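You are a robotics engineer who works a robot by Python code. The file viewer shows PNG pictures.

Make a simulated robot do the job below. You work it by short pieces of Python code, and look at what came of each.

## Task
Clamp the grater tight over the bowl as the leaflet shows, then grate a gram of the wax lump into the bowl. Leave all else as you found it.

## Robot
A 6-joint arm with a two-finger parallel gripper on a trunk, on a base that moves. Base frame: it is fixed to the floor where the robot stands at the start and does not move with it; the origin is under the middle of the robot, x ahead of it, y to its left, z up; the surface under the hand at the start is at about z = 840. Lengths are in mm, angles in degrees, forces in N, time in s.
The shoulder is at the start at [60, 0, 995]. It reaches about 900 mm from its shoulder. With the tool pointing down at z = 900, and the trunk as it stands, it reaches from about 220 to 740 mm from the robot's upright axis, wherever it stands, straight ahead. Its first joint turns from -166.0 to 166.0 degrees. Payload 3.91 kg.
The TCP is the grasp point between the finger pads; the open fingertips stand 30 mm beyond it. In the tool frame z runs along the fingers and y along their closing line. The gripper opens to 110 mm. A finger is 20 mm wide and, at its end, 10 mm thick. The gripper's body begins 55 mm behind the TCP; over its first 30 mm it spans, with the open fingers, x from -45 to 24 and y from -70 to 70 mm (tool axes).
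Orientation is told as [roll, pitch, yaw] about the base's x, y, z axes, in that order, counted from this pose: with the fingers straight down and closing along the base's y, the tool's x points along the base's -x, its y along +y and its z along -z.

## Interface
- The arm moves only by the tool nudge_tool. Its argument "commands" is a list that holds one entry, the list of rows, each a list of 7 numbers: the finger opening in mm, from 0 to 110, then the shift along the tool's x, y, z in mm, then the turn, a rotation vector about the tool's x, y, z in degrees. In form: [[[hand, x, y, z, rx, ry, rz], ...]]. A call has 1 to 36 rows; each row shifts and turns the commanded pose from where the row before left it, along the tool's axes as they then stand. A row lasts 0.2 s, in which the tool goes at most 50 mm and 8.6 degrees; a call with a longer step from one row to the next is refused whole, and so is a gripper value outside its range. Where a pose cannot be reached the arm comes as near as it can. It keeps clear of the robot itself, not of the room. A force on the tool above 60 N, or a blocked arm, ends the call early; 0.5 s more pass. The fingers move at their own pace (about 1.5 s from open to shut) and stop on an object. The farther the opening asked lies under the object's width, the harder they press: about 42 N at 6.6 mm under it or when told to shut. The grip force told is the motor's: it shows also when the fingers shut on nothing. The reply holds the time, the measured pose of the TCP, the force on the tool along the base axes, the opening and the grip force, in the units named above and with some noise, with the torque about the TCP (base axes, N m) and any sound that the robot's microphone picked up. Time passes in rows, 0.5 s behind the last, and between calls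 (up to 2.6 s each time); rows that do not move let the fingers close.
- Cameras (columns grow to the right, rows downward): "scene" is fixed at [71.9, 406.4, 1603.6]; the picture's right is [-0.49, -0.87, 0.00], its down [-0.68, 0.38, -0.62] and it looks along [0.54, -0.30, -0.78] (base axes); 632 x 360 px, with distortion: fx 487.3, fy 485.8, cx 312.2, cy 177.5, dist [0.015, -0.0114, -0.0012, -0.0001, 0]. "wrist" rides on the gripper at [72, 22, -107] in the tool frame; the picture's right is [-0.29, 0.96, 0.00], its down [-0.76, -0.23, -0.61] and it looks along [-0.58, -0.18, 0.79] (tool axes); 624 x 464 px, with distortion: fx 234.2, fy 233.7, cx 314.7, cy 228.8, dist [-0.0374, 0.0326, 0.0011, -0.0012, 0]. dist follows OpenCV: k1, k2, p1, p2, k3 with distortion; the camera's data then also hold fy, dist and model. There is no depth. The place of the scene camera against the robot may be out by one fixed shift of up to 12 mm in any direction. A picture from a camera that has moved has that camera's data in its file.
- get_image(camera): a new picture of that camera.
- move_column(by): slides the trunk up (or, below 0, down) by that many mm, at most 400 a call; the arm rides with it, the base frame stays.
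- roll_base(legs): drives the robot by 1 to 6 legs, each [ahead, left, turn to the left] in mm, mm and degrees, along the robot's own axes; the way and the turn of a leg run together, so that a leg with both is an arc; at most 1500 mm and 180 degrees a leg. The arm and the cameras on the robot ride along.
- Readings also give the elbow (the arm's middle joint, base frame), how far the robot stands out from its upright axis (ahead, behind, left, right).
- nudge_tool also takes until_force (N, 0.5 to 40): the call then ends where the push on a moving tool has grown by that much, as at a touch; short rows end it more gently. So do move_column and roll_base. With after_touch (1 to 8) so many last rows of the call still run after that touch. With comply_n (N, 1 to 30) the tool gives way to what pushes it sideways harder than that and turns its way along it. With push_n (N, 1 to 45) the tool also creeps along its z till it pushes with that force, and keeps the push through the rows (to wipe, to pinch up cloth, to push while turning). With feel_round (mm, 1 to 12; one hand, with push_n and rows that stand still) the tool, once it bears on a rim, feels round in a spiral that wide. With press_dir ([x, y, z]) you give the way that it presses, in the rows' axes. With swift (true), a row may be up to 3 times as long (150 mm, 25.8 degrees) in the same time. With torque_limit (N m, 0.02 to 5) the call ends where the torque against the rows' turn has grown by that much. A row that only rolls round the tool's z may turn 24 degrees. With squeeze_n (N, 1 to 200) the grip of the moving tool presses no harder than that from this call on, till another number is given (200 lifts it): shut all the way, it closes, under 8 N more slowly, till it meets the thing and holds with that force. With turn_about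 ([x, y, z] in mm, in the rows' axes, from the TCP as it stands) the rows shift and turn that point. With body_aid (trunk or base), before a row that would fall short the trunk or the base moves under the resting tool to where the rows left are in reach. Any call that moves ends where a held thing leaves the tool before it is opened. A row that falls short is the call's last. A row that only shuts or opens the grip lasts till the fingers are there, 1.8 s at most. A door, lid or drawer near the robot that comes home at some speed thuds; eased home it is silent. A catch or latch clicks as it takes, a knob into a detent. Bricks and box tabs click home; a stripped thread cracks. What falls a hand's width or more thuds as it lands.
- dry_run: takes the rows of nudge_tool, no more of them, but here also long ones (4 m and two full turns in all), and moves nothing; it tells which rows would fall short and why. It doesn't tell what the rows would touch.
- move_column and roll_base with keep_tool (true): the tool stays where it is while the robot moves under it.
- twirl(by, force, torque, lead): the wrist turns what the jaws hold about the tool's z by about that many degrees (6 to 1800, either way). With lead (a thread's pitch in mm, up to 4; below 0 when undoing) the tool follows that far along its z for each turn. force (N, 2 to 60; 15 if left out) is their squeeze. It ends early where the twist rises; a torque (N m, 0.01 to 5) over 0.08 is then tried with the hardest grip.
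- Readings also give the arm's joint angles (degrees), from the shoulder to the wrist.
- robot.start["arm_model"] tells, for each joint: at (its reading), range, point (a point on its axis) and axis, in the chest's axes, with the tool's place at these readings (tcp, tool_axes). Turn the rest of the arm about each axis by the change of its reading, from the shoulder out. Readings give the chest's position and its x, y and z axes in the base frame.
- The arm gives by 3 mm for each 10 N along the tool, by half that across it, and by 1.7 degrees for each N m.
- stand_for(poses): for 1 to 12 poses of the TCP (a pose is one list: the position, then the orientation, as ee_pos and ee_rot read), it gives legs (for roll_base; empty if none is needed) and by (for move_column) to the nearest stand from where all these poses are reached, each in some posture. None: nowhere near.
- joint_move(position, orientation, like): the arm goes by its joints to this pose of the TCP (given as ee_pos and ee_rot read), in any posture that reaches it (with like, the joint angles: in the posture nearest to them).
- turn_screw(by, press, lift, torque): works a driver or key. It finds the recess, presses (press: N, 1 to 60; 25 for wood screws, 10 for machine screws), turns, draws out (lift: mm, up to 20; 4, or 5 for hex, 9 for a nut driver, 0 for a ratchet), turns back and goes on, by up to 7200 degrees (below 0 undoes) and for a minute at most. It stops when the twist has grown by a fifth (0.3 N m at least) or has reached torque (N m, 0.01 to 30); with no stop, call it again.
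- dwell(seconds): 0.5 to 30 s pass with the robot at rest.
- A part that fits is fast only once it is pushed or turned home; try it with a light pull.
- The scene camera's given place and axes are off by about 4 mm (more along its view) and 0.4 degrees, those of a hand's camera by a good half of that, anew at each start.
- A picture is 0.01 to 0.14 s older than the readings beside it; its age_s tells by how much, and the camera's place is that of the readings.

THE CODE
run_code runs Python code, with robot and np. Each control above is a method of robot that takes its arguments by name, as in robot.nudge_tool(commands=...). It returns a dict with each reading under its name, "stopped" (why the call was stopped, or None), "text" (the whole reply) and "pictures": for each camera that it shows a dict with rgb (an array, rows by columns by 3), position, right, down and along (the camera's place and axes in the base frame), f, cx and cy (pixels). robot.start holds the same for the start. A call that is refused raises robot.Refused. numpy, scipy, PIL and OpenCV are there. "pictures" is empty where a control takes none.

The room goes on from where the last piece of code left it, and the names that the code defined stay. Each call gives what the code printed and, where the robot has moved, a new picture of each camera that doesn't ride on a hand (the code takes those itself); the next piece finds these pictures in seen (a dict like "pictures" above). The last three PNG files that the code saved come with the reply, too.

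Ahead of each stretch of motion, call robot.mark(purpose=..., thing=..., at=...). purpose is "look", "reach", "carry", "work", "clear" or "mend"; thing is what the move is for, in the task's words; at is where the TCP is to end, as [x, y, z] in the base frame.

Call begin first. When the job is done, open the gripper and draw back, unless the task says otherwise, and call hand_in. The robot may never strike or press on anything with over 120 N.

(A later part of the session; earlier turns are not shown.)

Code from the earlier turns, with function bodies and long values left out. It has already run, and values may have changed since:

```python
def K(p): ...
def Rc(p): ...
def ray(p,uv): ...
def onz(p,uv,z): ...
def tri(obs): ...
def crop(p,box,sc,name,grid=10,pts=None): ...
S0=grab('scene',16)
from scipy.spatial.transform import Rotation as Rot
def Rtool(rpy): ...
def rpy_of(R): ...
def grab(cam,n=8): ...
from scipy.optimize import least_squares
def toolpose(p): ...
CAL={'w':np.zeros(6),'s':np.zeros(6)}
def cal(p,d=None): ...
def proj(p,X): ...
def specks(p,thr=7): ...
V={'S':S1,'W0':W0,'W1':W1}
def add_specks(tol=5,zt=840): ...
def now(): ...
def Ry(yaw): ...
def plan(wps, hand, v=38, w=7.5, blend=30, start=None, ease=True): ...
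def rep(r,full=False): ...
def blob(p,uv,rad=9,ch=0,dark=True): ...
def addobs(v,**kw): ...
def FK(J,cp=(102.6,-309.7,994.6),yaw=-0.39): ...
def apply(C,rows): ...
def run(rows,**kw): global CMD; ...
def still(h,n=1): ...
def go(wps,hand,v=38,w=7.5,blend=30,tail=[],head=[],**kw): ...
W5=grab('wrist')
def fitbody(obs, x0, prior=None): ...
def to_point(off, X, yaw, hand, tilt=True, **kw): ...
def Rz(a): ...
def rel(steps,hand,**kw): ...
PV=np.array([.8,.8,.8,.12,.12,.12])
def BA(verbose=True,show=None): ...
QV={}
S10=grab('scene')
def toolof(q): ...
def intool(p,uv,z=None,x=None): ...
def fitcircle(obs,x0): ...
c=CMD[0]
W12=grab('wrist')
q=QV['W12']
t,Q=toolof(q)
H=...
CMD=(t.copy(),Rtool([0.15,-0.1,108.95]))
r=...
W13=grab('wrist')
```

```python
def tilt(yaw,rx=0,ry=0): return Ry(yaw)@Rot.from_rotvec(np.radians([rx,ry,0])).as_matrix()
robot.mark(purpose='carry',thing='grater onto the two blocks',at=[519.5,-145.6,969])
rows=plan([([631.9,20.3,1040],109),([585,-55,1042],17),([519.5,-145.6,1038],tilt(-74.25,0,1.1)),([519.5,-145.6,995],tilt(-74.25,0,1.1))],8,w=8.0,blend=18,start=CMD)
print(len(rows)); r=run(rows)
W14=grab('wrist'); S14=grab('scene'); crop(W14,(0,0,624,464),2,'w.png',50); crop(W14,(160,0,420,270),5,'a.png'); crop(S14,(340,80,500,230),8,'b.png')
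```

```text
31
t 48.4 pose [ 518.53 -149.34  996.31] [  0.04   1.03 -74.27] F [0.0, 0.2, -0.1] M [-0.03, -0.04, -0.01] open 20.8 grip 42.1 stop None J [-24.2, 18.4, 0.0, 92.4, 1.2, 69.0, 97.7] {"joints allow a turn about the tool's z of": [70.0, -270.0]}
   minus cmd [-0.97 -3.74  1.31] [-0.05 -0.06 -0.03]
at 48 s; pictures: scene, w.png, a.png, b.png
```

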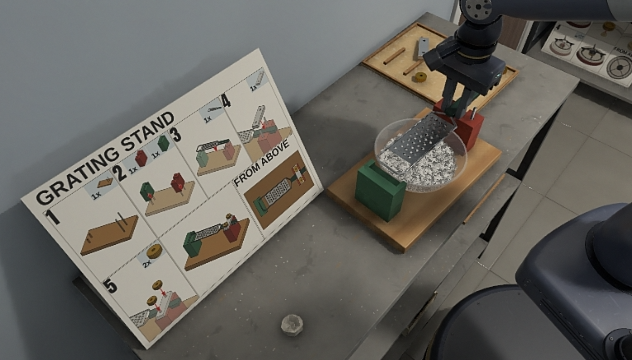

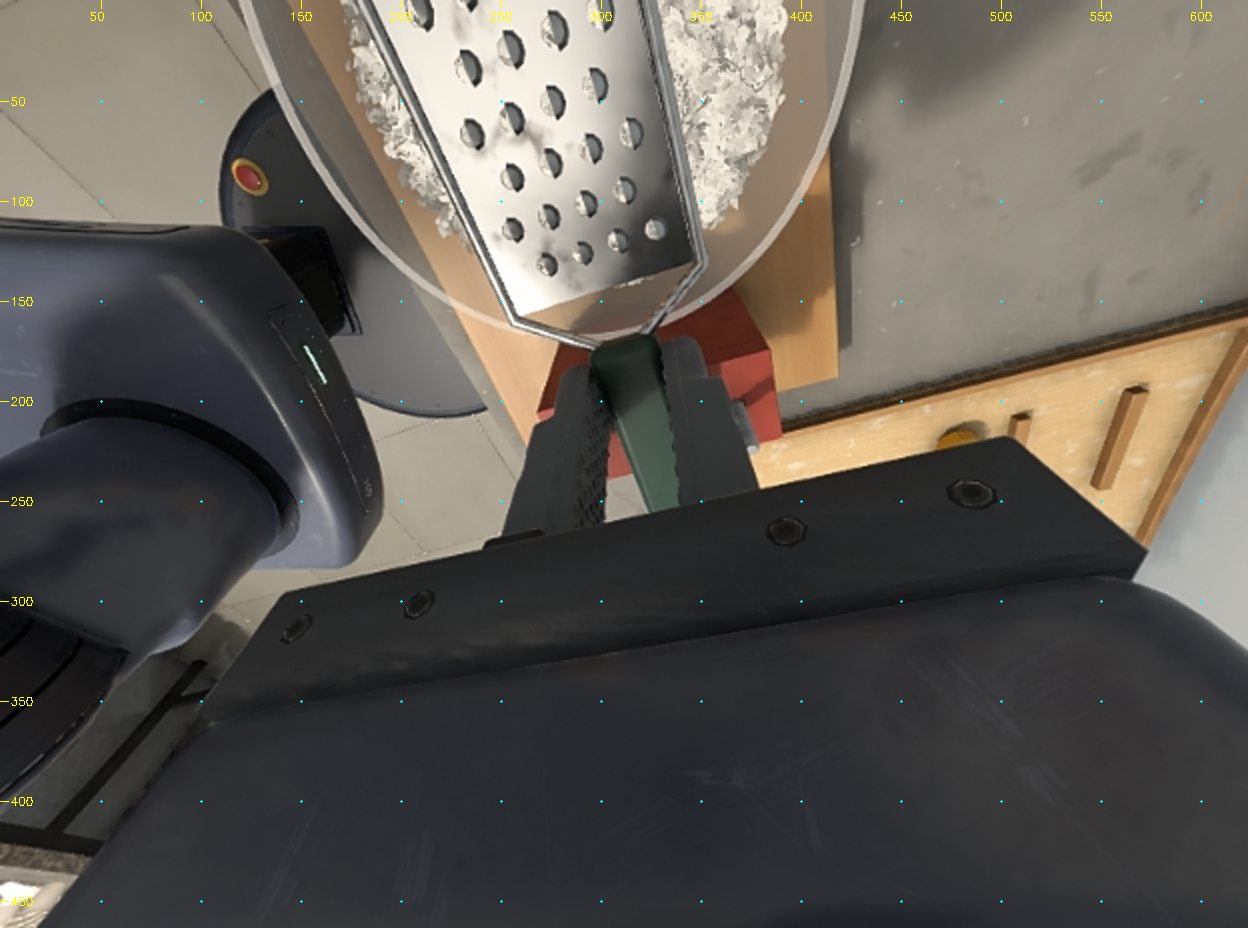

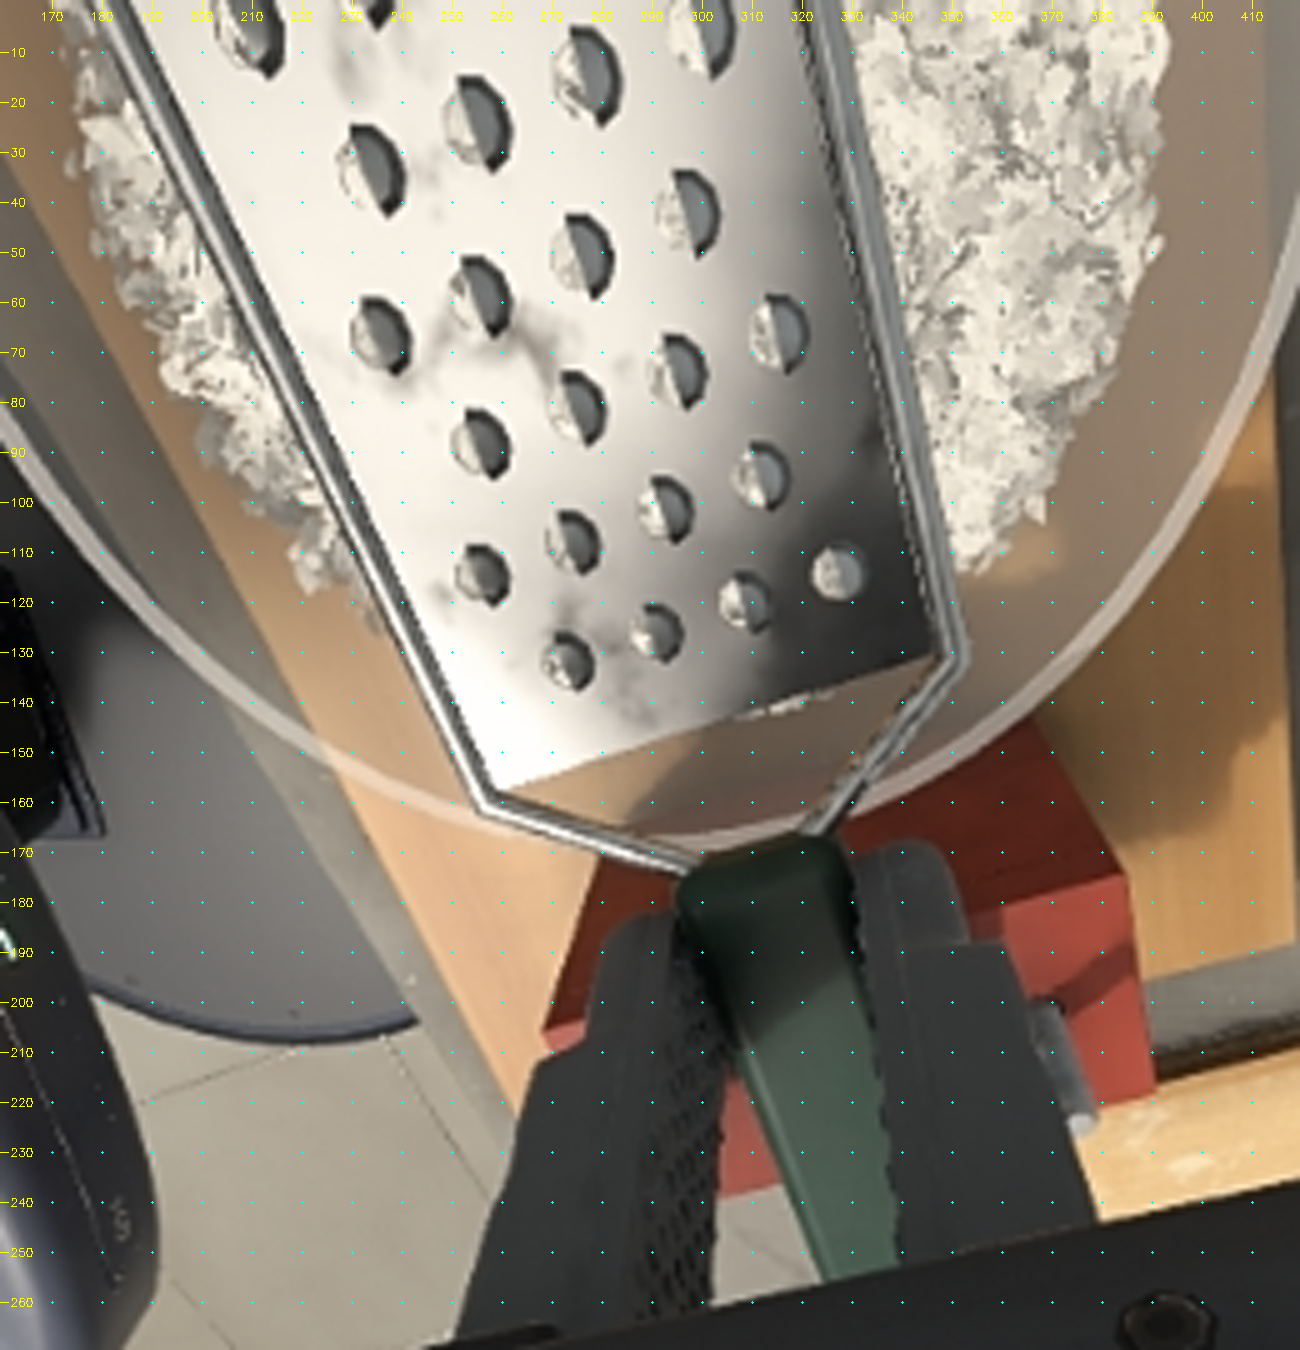

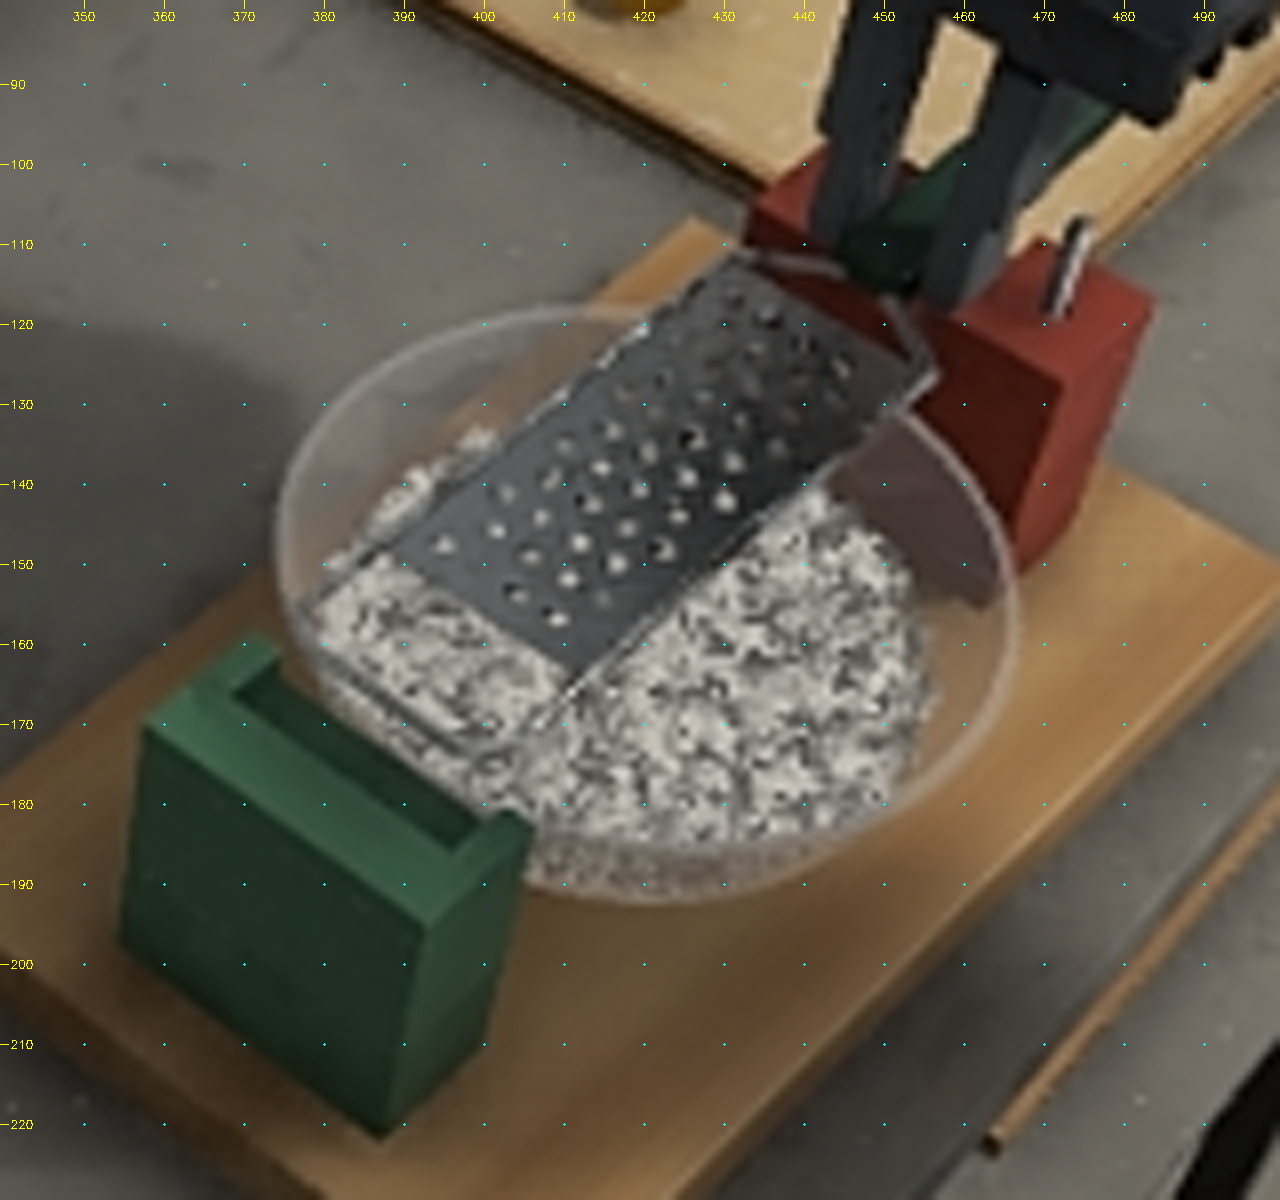

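```python
V['W14']=W14
addobs('W14',rodFt=(376.3,224.3),cFR=(419,187.7),r1=(384.5,174),r2=(267.7,205.7),qa4=(351,131.7),qb4=(257,160))
addobs('S',r1=(433.3,105.5),r2=(472,127.7),qa4=(431.3,111.3),qb4=(456.3,126.3))
print(add_specks()); PT=BA(show=('qa4','qb4','r1','r2','rod','peg'))
RC=(PT['rodNt']+PT['rodFt']+PT['rodNb']+PT['rodFb'])/4; PC=(PT['pegNt']+PT['pegFt']+PT['pegNb']+PT['pegFb'])/4
RC[2]=PC[2]=0; U=(RC-PC)/np.linalg.norm(RC-PC); Z=np.array([0,0,1.]); VV=np.cross(Z,U); B=np.array([U,VV,Z]); YU=np.degrees(np.arctan2(U[1],U[0]))
def tob(X): return (np.array(X)-RC)@B.T
def frb(u,v,z): return RC+np.array([u,v,z])@B
print(RC,YU,tob(PC))
q=QV['W14']; qs=QV['S']; t,Q=toolof(q); print('tcp',tob(t),rpy_of(Q),'tip',tob(t+Q@[0,0,26]))
for k in ('qa4','qb4','r1','r2'): print(k,tob(PT[k]))
print('red',tob(onz(q,(390.7,218.3),948)))
zz=PT['qa4'][2]
print('rails',tob([onz(q,uv,zz) for uv in [(323.5,2),(181.5,2),(351,131.7),(257,160)]]))
print('scene',tob([onz(qs,uv,zz) for uv in [(386.8,148.6),(412,164.7),(378,156),(403.3,172.5),(380,161.3),(397.5,173)]]))
print('pocket',tob([onz(qs,uv,948.5) for uv in [(368.3,166.3),(396.5,186.3),(374.3,161),(402.7,180.3),(357.3,169.7),(392.5,195.5)]]))
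```

```text
46
w [-3.55 -2.49  1.18  0.06 -0.04 -0.01] [0.46 0.32 1.3  0.06 0.08 0.1 ] 
s [-7.19  4.02  0.44 -0.16 -0.42 -0.24] table 842.1392980269048 fing [-0.22  1.24 -0.93]
S 52 rms 0.29 [ 0.01  0.03  0.04 -0.01 -0.03 -0.02]
W0 17 rms 0.20 [-1.06  0.44 -1.28  0.04  0.02  0.05]
W1 28 rms 0.10 [ 0.19  0.2  -0.22 -0.07  0.08  0.02]
W2 27 rms 0.09 [ 0.14  0.08  0.79 -0.04 -0.01  0.08]
W3 21 rms 0.06 [-0.88  0.46  0.68 -0.04 -0.05 -0.04]
W5 13 rms 0.43 [ 0.14  1.03  0.03  0.01 -0.08 -0.07]
W8 17 rms 0.06 [-0.64 -0.03 -0.49  0.01 -0.02 -0.02]
W10 30 rms 0.19 [-0.17 -0.52  0.53  0.04 -0.04  0.01]
W11 20 rms 0.17 [ 0.85 -1.18  0.43  0.13  0.09  0.02]
W7 4 rms 0.10 [-0.22 -0.14 -0.14 -0.01 -0.03  0.01]
W12 11 rms 0.08 [-0.43  1.08 -1.42 -0.04 -0.05 -0.01]
W14 8 rms 0.09 [-0.2  -0.59 -0.02 -0.1  -0.01  0.01]
rodNb [ 501.6  -186.51  866.44] max res 0.3
rodFb [ 556.96 -170.91  866.76] max res 0.6
rodNt [ 501.22 -186.75  976.09] max res 0.3
pegNb [445.82  38.08 866.16] max res 0.3
pegFb [487.91  49.9  866.54] max res 0.6
pegNt [445.68  37.91 895.03] max res 0.3
pegFt [487.67  49.32 895.02] max res 0.3
rodFt [ 557.02 -171.03  976.13] max res 0.3
r1 [ 566.89 -149.19  944.39] max res 0.3
r2 [ 480.11 -171.89  948.02] max res 0.6
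qa4 [ 537.02 -113.23  970.51] max res 0.2
qb4 [ 483.46 -128.2   969.86] max res 0.3
[ 529.2 -178.8    0. ] -74.33351743793624 [-231.19    0.      0.  ]
tcp [-31.05  -2.75 996.29] [  0.14   1.03 -74.29] tip [-31.51  -2.68 970.3 ]
qa4 [-61.03  25.24 970.51]
qb4 [-61.08 -30.37 969.86]
r1 [-18.33  44.29 944.39]
r2 [-19.92 -45.4  948.02]
red [ 19.12  43.74 948.  ]
rails [[-114.28   24.75  970.51]
 [-130.37  -31.01  970.51]
 [ -61.05   25.26  970.51]
 [ -61.3   -30.11  970.51]]
scene [[-192.4    24.27  970.51]
 [-191.15  -29.85  970.51]
 [-216.55   24.1   970.51]
 [-215.23  -30.02  970.51]
 [-223.49   13.85  970.51]
 [-222.93  -23.77  970.51]]
pocket [[-230.62   31.52  948.5 ]
 [-230.94  -31.75  948.5 ]
 [-213.74   31.99  948.5 ]
 [-213.16  -31.12  948.5 ]
 [-250.07   40.11  948.5 ]
 [-251.05  -39.25  948.5 ]]
at 48 s; pictures: none, as the robot has not moved
```

```python
CMD=(t.copy(),Q.copy())
def bd(u,v,z,yaw=0): return tuple(np.array([u,v,z])@B)+(yaw,)
def resync(r):
    global CMD
    if r['stopped']: CMD=(np.array([CMD[0][0],CMD[0][1],(now()[0][2]+r['ee_pos'][2])/2]),CMD[1])
r=rel([bd(-3.3,2.5,-10,-0.05),bd(0,0,-20)],8,v=3.5,blend=2,until_force=5); resync(r)
W15=grab('wrist'); S15=grab('scene'); crop(W15,(160,0,420,270),5,'a.png'); crop(S15,(340,80,500,230),8,'b.png')
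```

```text
t 50.5 pose [ 518.36 -144.27  979.32] [  0.01   1.03 -74.2 ] F [-0.3, 0.2, -0.9] M [0.0, 0.01, -0.01] open 20.8 grip 42.2 stop stopped in row 8: the force on the tool changed by as much as was asked; the commanded pose now lies on the row's line, as far along as the tool got J [-24.8, 20.0, 0.0, 93.5, 1.2, 66.2, 98.2] {"joints allow a turn about the tool's z of": [70.0, -270.0], 'stopped in row 8': "the force on the tool changed by as much as was asked; the commanded pose now lies on the row's line, as far along as the tool got"}
   minus cmd [-1.32  1.53 13.03] [-0.03  0.12  0.13]
at 51 s; pictures: scene, a.png, b.png
```

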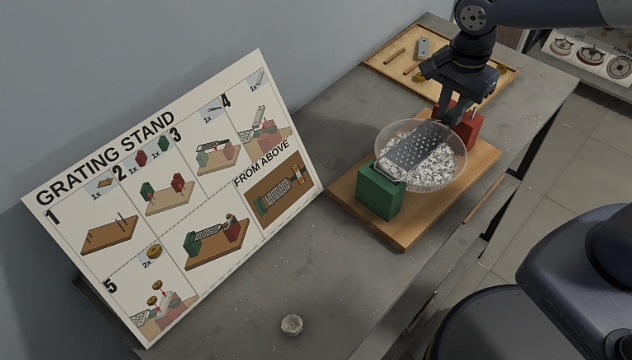

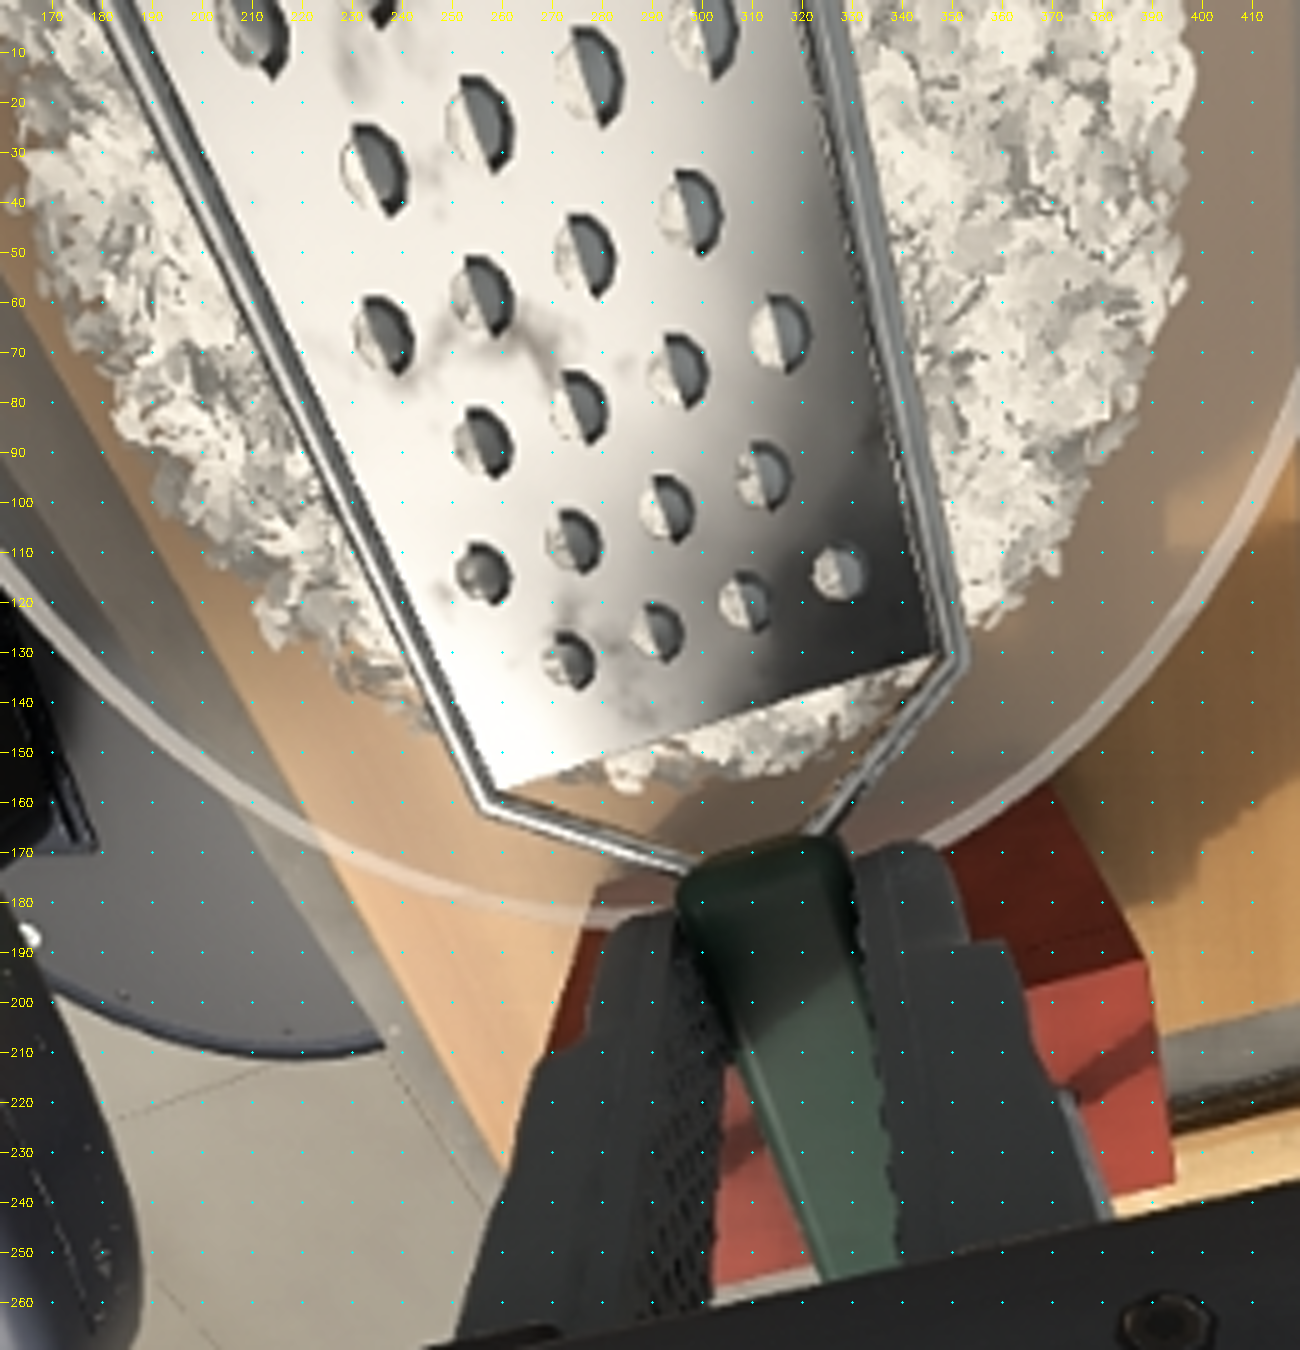

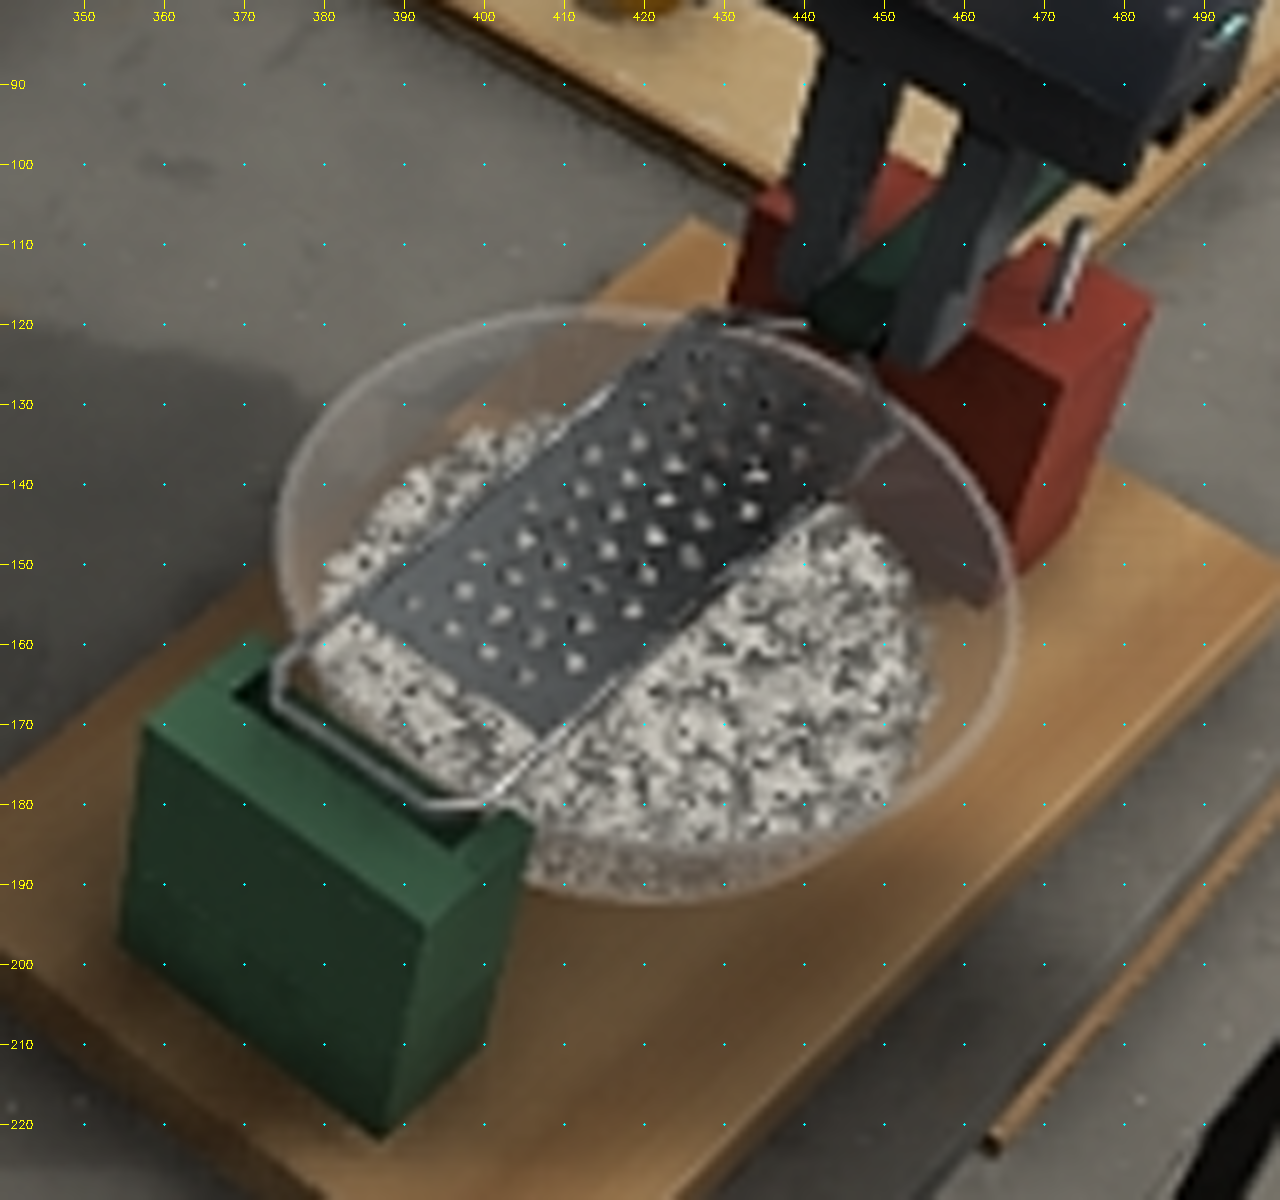

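```python
def pnp(p,obs,w=1.0):
    def res(e):
        q=cal(p,CAL['w']+e)
        return np.r_[np.concatenate([(proj(q,X)[0]-uv)/0.3 for X,uv in obs]),e/PV*w]
    s=least_squares(res,np.zeros(6),loss='soft_l1'); return cal(p,CAL['w']+s.x),s.x,s.fun[:-6]*.3
q14=QV['W14']
ra=onz(q14,(384.5,174),948); rb=onz(q14,(390.7,218.3),948); rc=onz(q14,(267.7,205.7),948); print(tob([ra,rb,rc]))
q,e,f=pnp(W15,[(ra,(389,191.7)),(rb,(394.7,236)),(onz(q14,(241.7,195.5),842),(238.3,205.5))]); print(e,f)
t,Q=toolof(q); print('tcp',tob(t),rpy_of(Q),'tip',tob(t+Q@[0,0,26]))
zz=t[2]-26.1
print('rails',tob([onz(q,uv,zz) for uv in [(324,2),(182,2),(351,131.7),(257,160)]]))
print('handle edge',tob([onz(q,uv,zz+4) for uv in [(294.7,178),(306,205),(324.3,255)]]))
print('scene',tob([onz(qs,uv,zz) for uv in [(374.3,163),(374.3,168),(393,180),(399.5,179.7)]]))
crop(W15,(240,150,420,280),9,'a.png')
```

```text
[[-20.13  43.58 948.  ]
 [ 19.12  43.74 948.  ]
 [-19.77 -45.52 948.  ]]
[-0.43 -0.05  0.06 -0.07 -0.06 -0.02] [-0.12 -0.19  0.03  0.36  0.22 -0.03]
tcp [-35.64  -1.   979.3 ] [  0.08   0.98 -74.18] tip [-36.08  -0.96 953.3 ]
rails [[-118.86   26.52  953.2 ]
 [-134.9   -29.38  953.2 ]
 [ -65.6    26.94  953.2 ]
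 [ -65.73  -28.56  953.2 ]]
handle edge [[-50.38 -10.47 957.2 ]
 [-30.89  -9.79 957.2 ]
 [ 14.05 -10.06 957.2 ]]
scene [[-220.74   26.69  953.2 ]
 [-229.55   19.26  953.2 ]
 [-227.7   -20.78  953.2 ]
 [-219.39  -28.26  953.2 ]]
at 51 s; pictures: a.png
```

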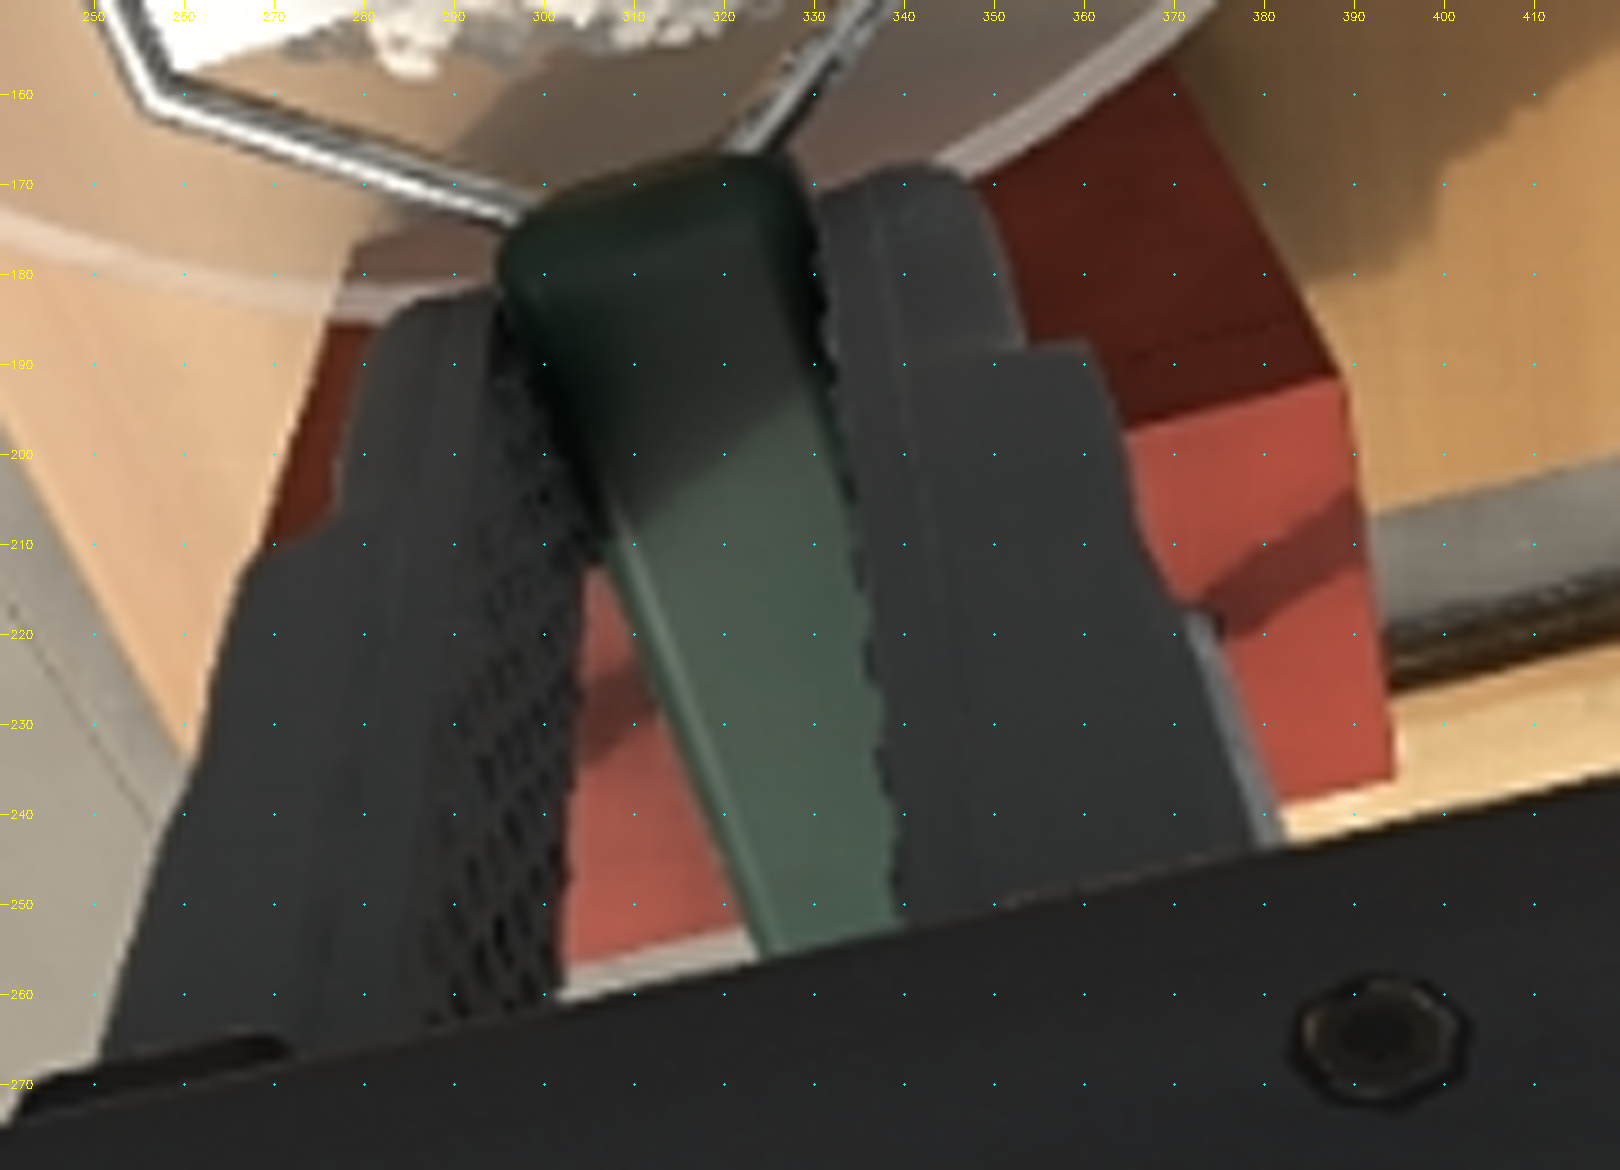

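```python
r=rel([bd(1.0,-1.1,0.3,-0.45),bd(0,0,-13)],8,v=2.2,blend=0.3,until_force=5); resync(r)
W16=grab('wrist'); S16=grab('scene'); crop(W16,(160,0,420,270),5,'a.png'); crop(S16,(340,80,500,230),8,'b.png')
```

```text
t 53.0 pose [ 518.96 -145.6   969.63] [ -0.03   0.95 -74.73] F [0.2, 0.4, -0.5] M [-0.03, -0.01, -0.02] open 20.8 grip 42.2 stop stopped in row 9: the force on the tool changed by as much as was asked; the commanded pose now lies on the row's line, as far along as the tool got J [-24.8, 20.7, 0.0, 94.7, 1.1, 64.5, 98.7] {"joints allow a turn about the tool's z of": [70.0, -270.0], 'stopped in row 9': "the force on the tool changed by as much as was asked; the commanded pose now lies on the row's line, as far along as the tool got"}
   minus cmd [0.06 1.45 2.97] [-0.12  0.14  0.06]
at 53 s; pictures: scene, a.png, b.png
```

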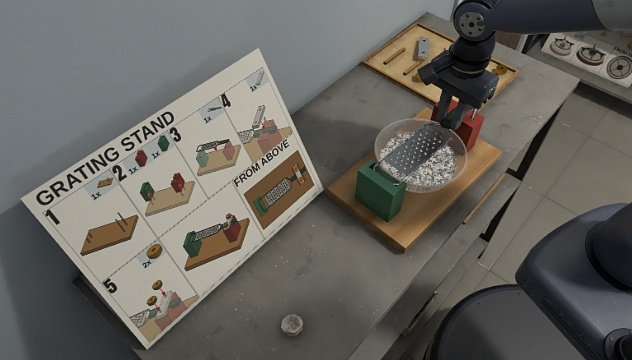

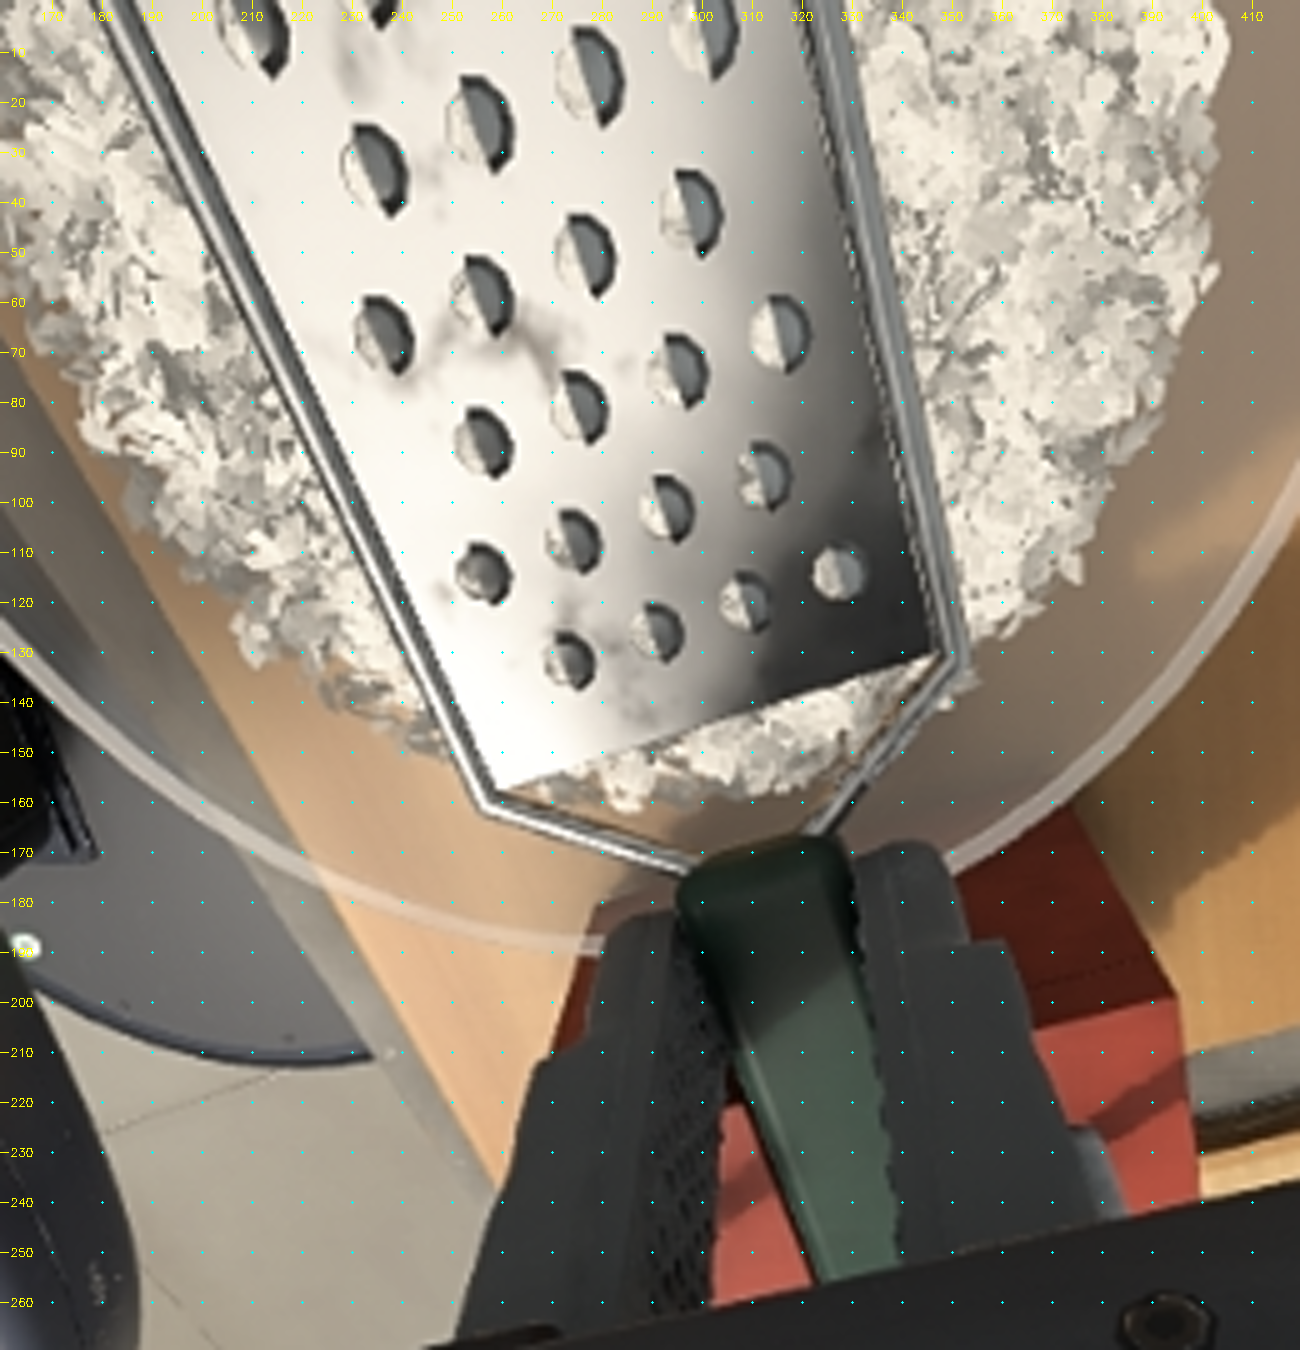

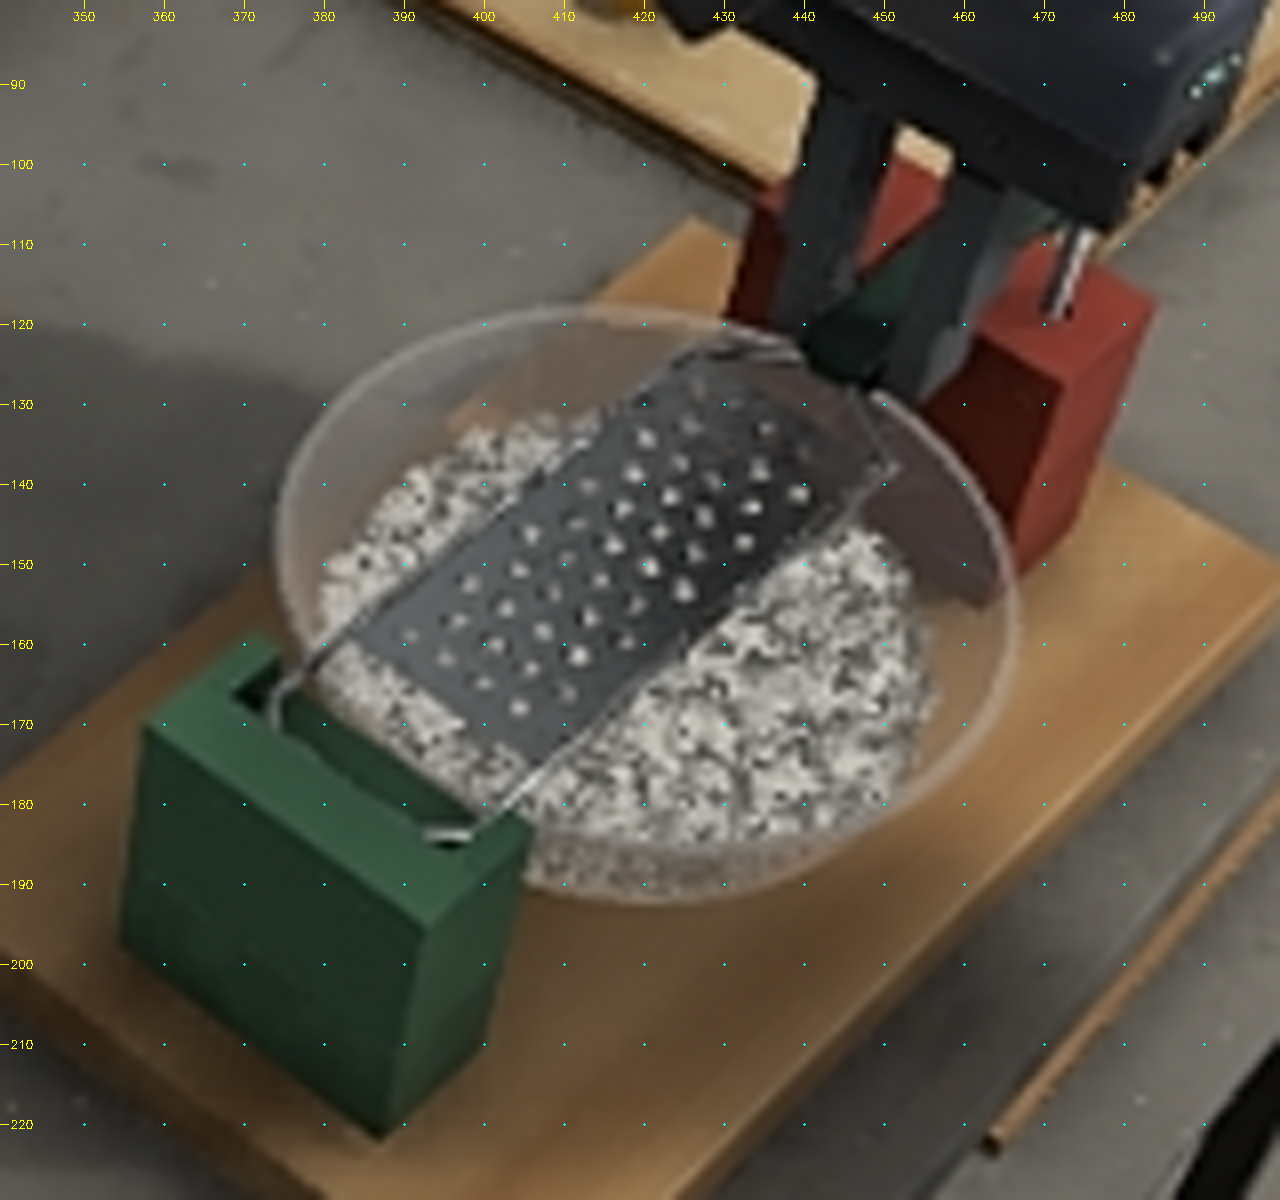

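```python
N=np.array([np.cos(np.radians(19.3)),np.sin(np.radians(19.3)),0])
for v,L in (('W10',[(623,107),(557,257)]),('W12',[(0,66),(100,168),(208,280)]),('S',[(426.5,11.5),(305,104.3),(323.5,90)])):
    X=np.array([onz(QV[v],uv,842) for uv in L]); print(v,X[:,:2],X@N)
print((PT['bar1']+PT['bar2'])/2,(PT['bar1']+PT['bar2'])/2@N)
def boxpts(t,Q,xs,ys,zs): return np.array([t+Q@[x,y,z] for x in xs for y in ys for z in zs])
t0,Q0=toolof(QV['W0']); crop(S0,(420,0,540,160),7,'a.png',pts=proj(qs,boxpts(t0,Q0,(-45,24),(-60,60),(-70,-110))))
t0,Q0=toolof(QV['W12']); 
t1,Q1=toolof(QV['W10']); crop(S10,(335,0,470,200),6,'b.png',pts=proj(qs,boxpts(t1,Q1,(-45,24),(-60,60),(-70,-110))))
crop(W5,(440,110,600,250),8,'c.png')
```

```text
W10 [[ 787.67   38.51]
 [ 863.81 -181.27]] [756.13 755.36]
W12 [[812.3  -32.08]
 [794.96  24.75]
 [745.78 149.88]] [756.04 758.46 753.41]
S [[ 954.8  -457.38]
 [ 793.99   15.6 ]
 [ 815.39  -45.99]] [749.98 754.53 754.37]
[ 815.48 -334.4   860.42] 659.1287437960832
at 53 s; pictures: a.png, b.png, c.png
```

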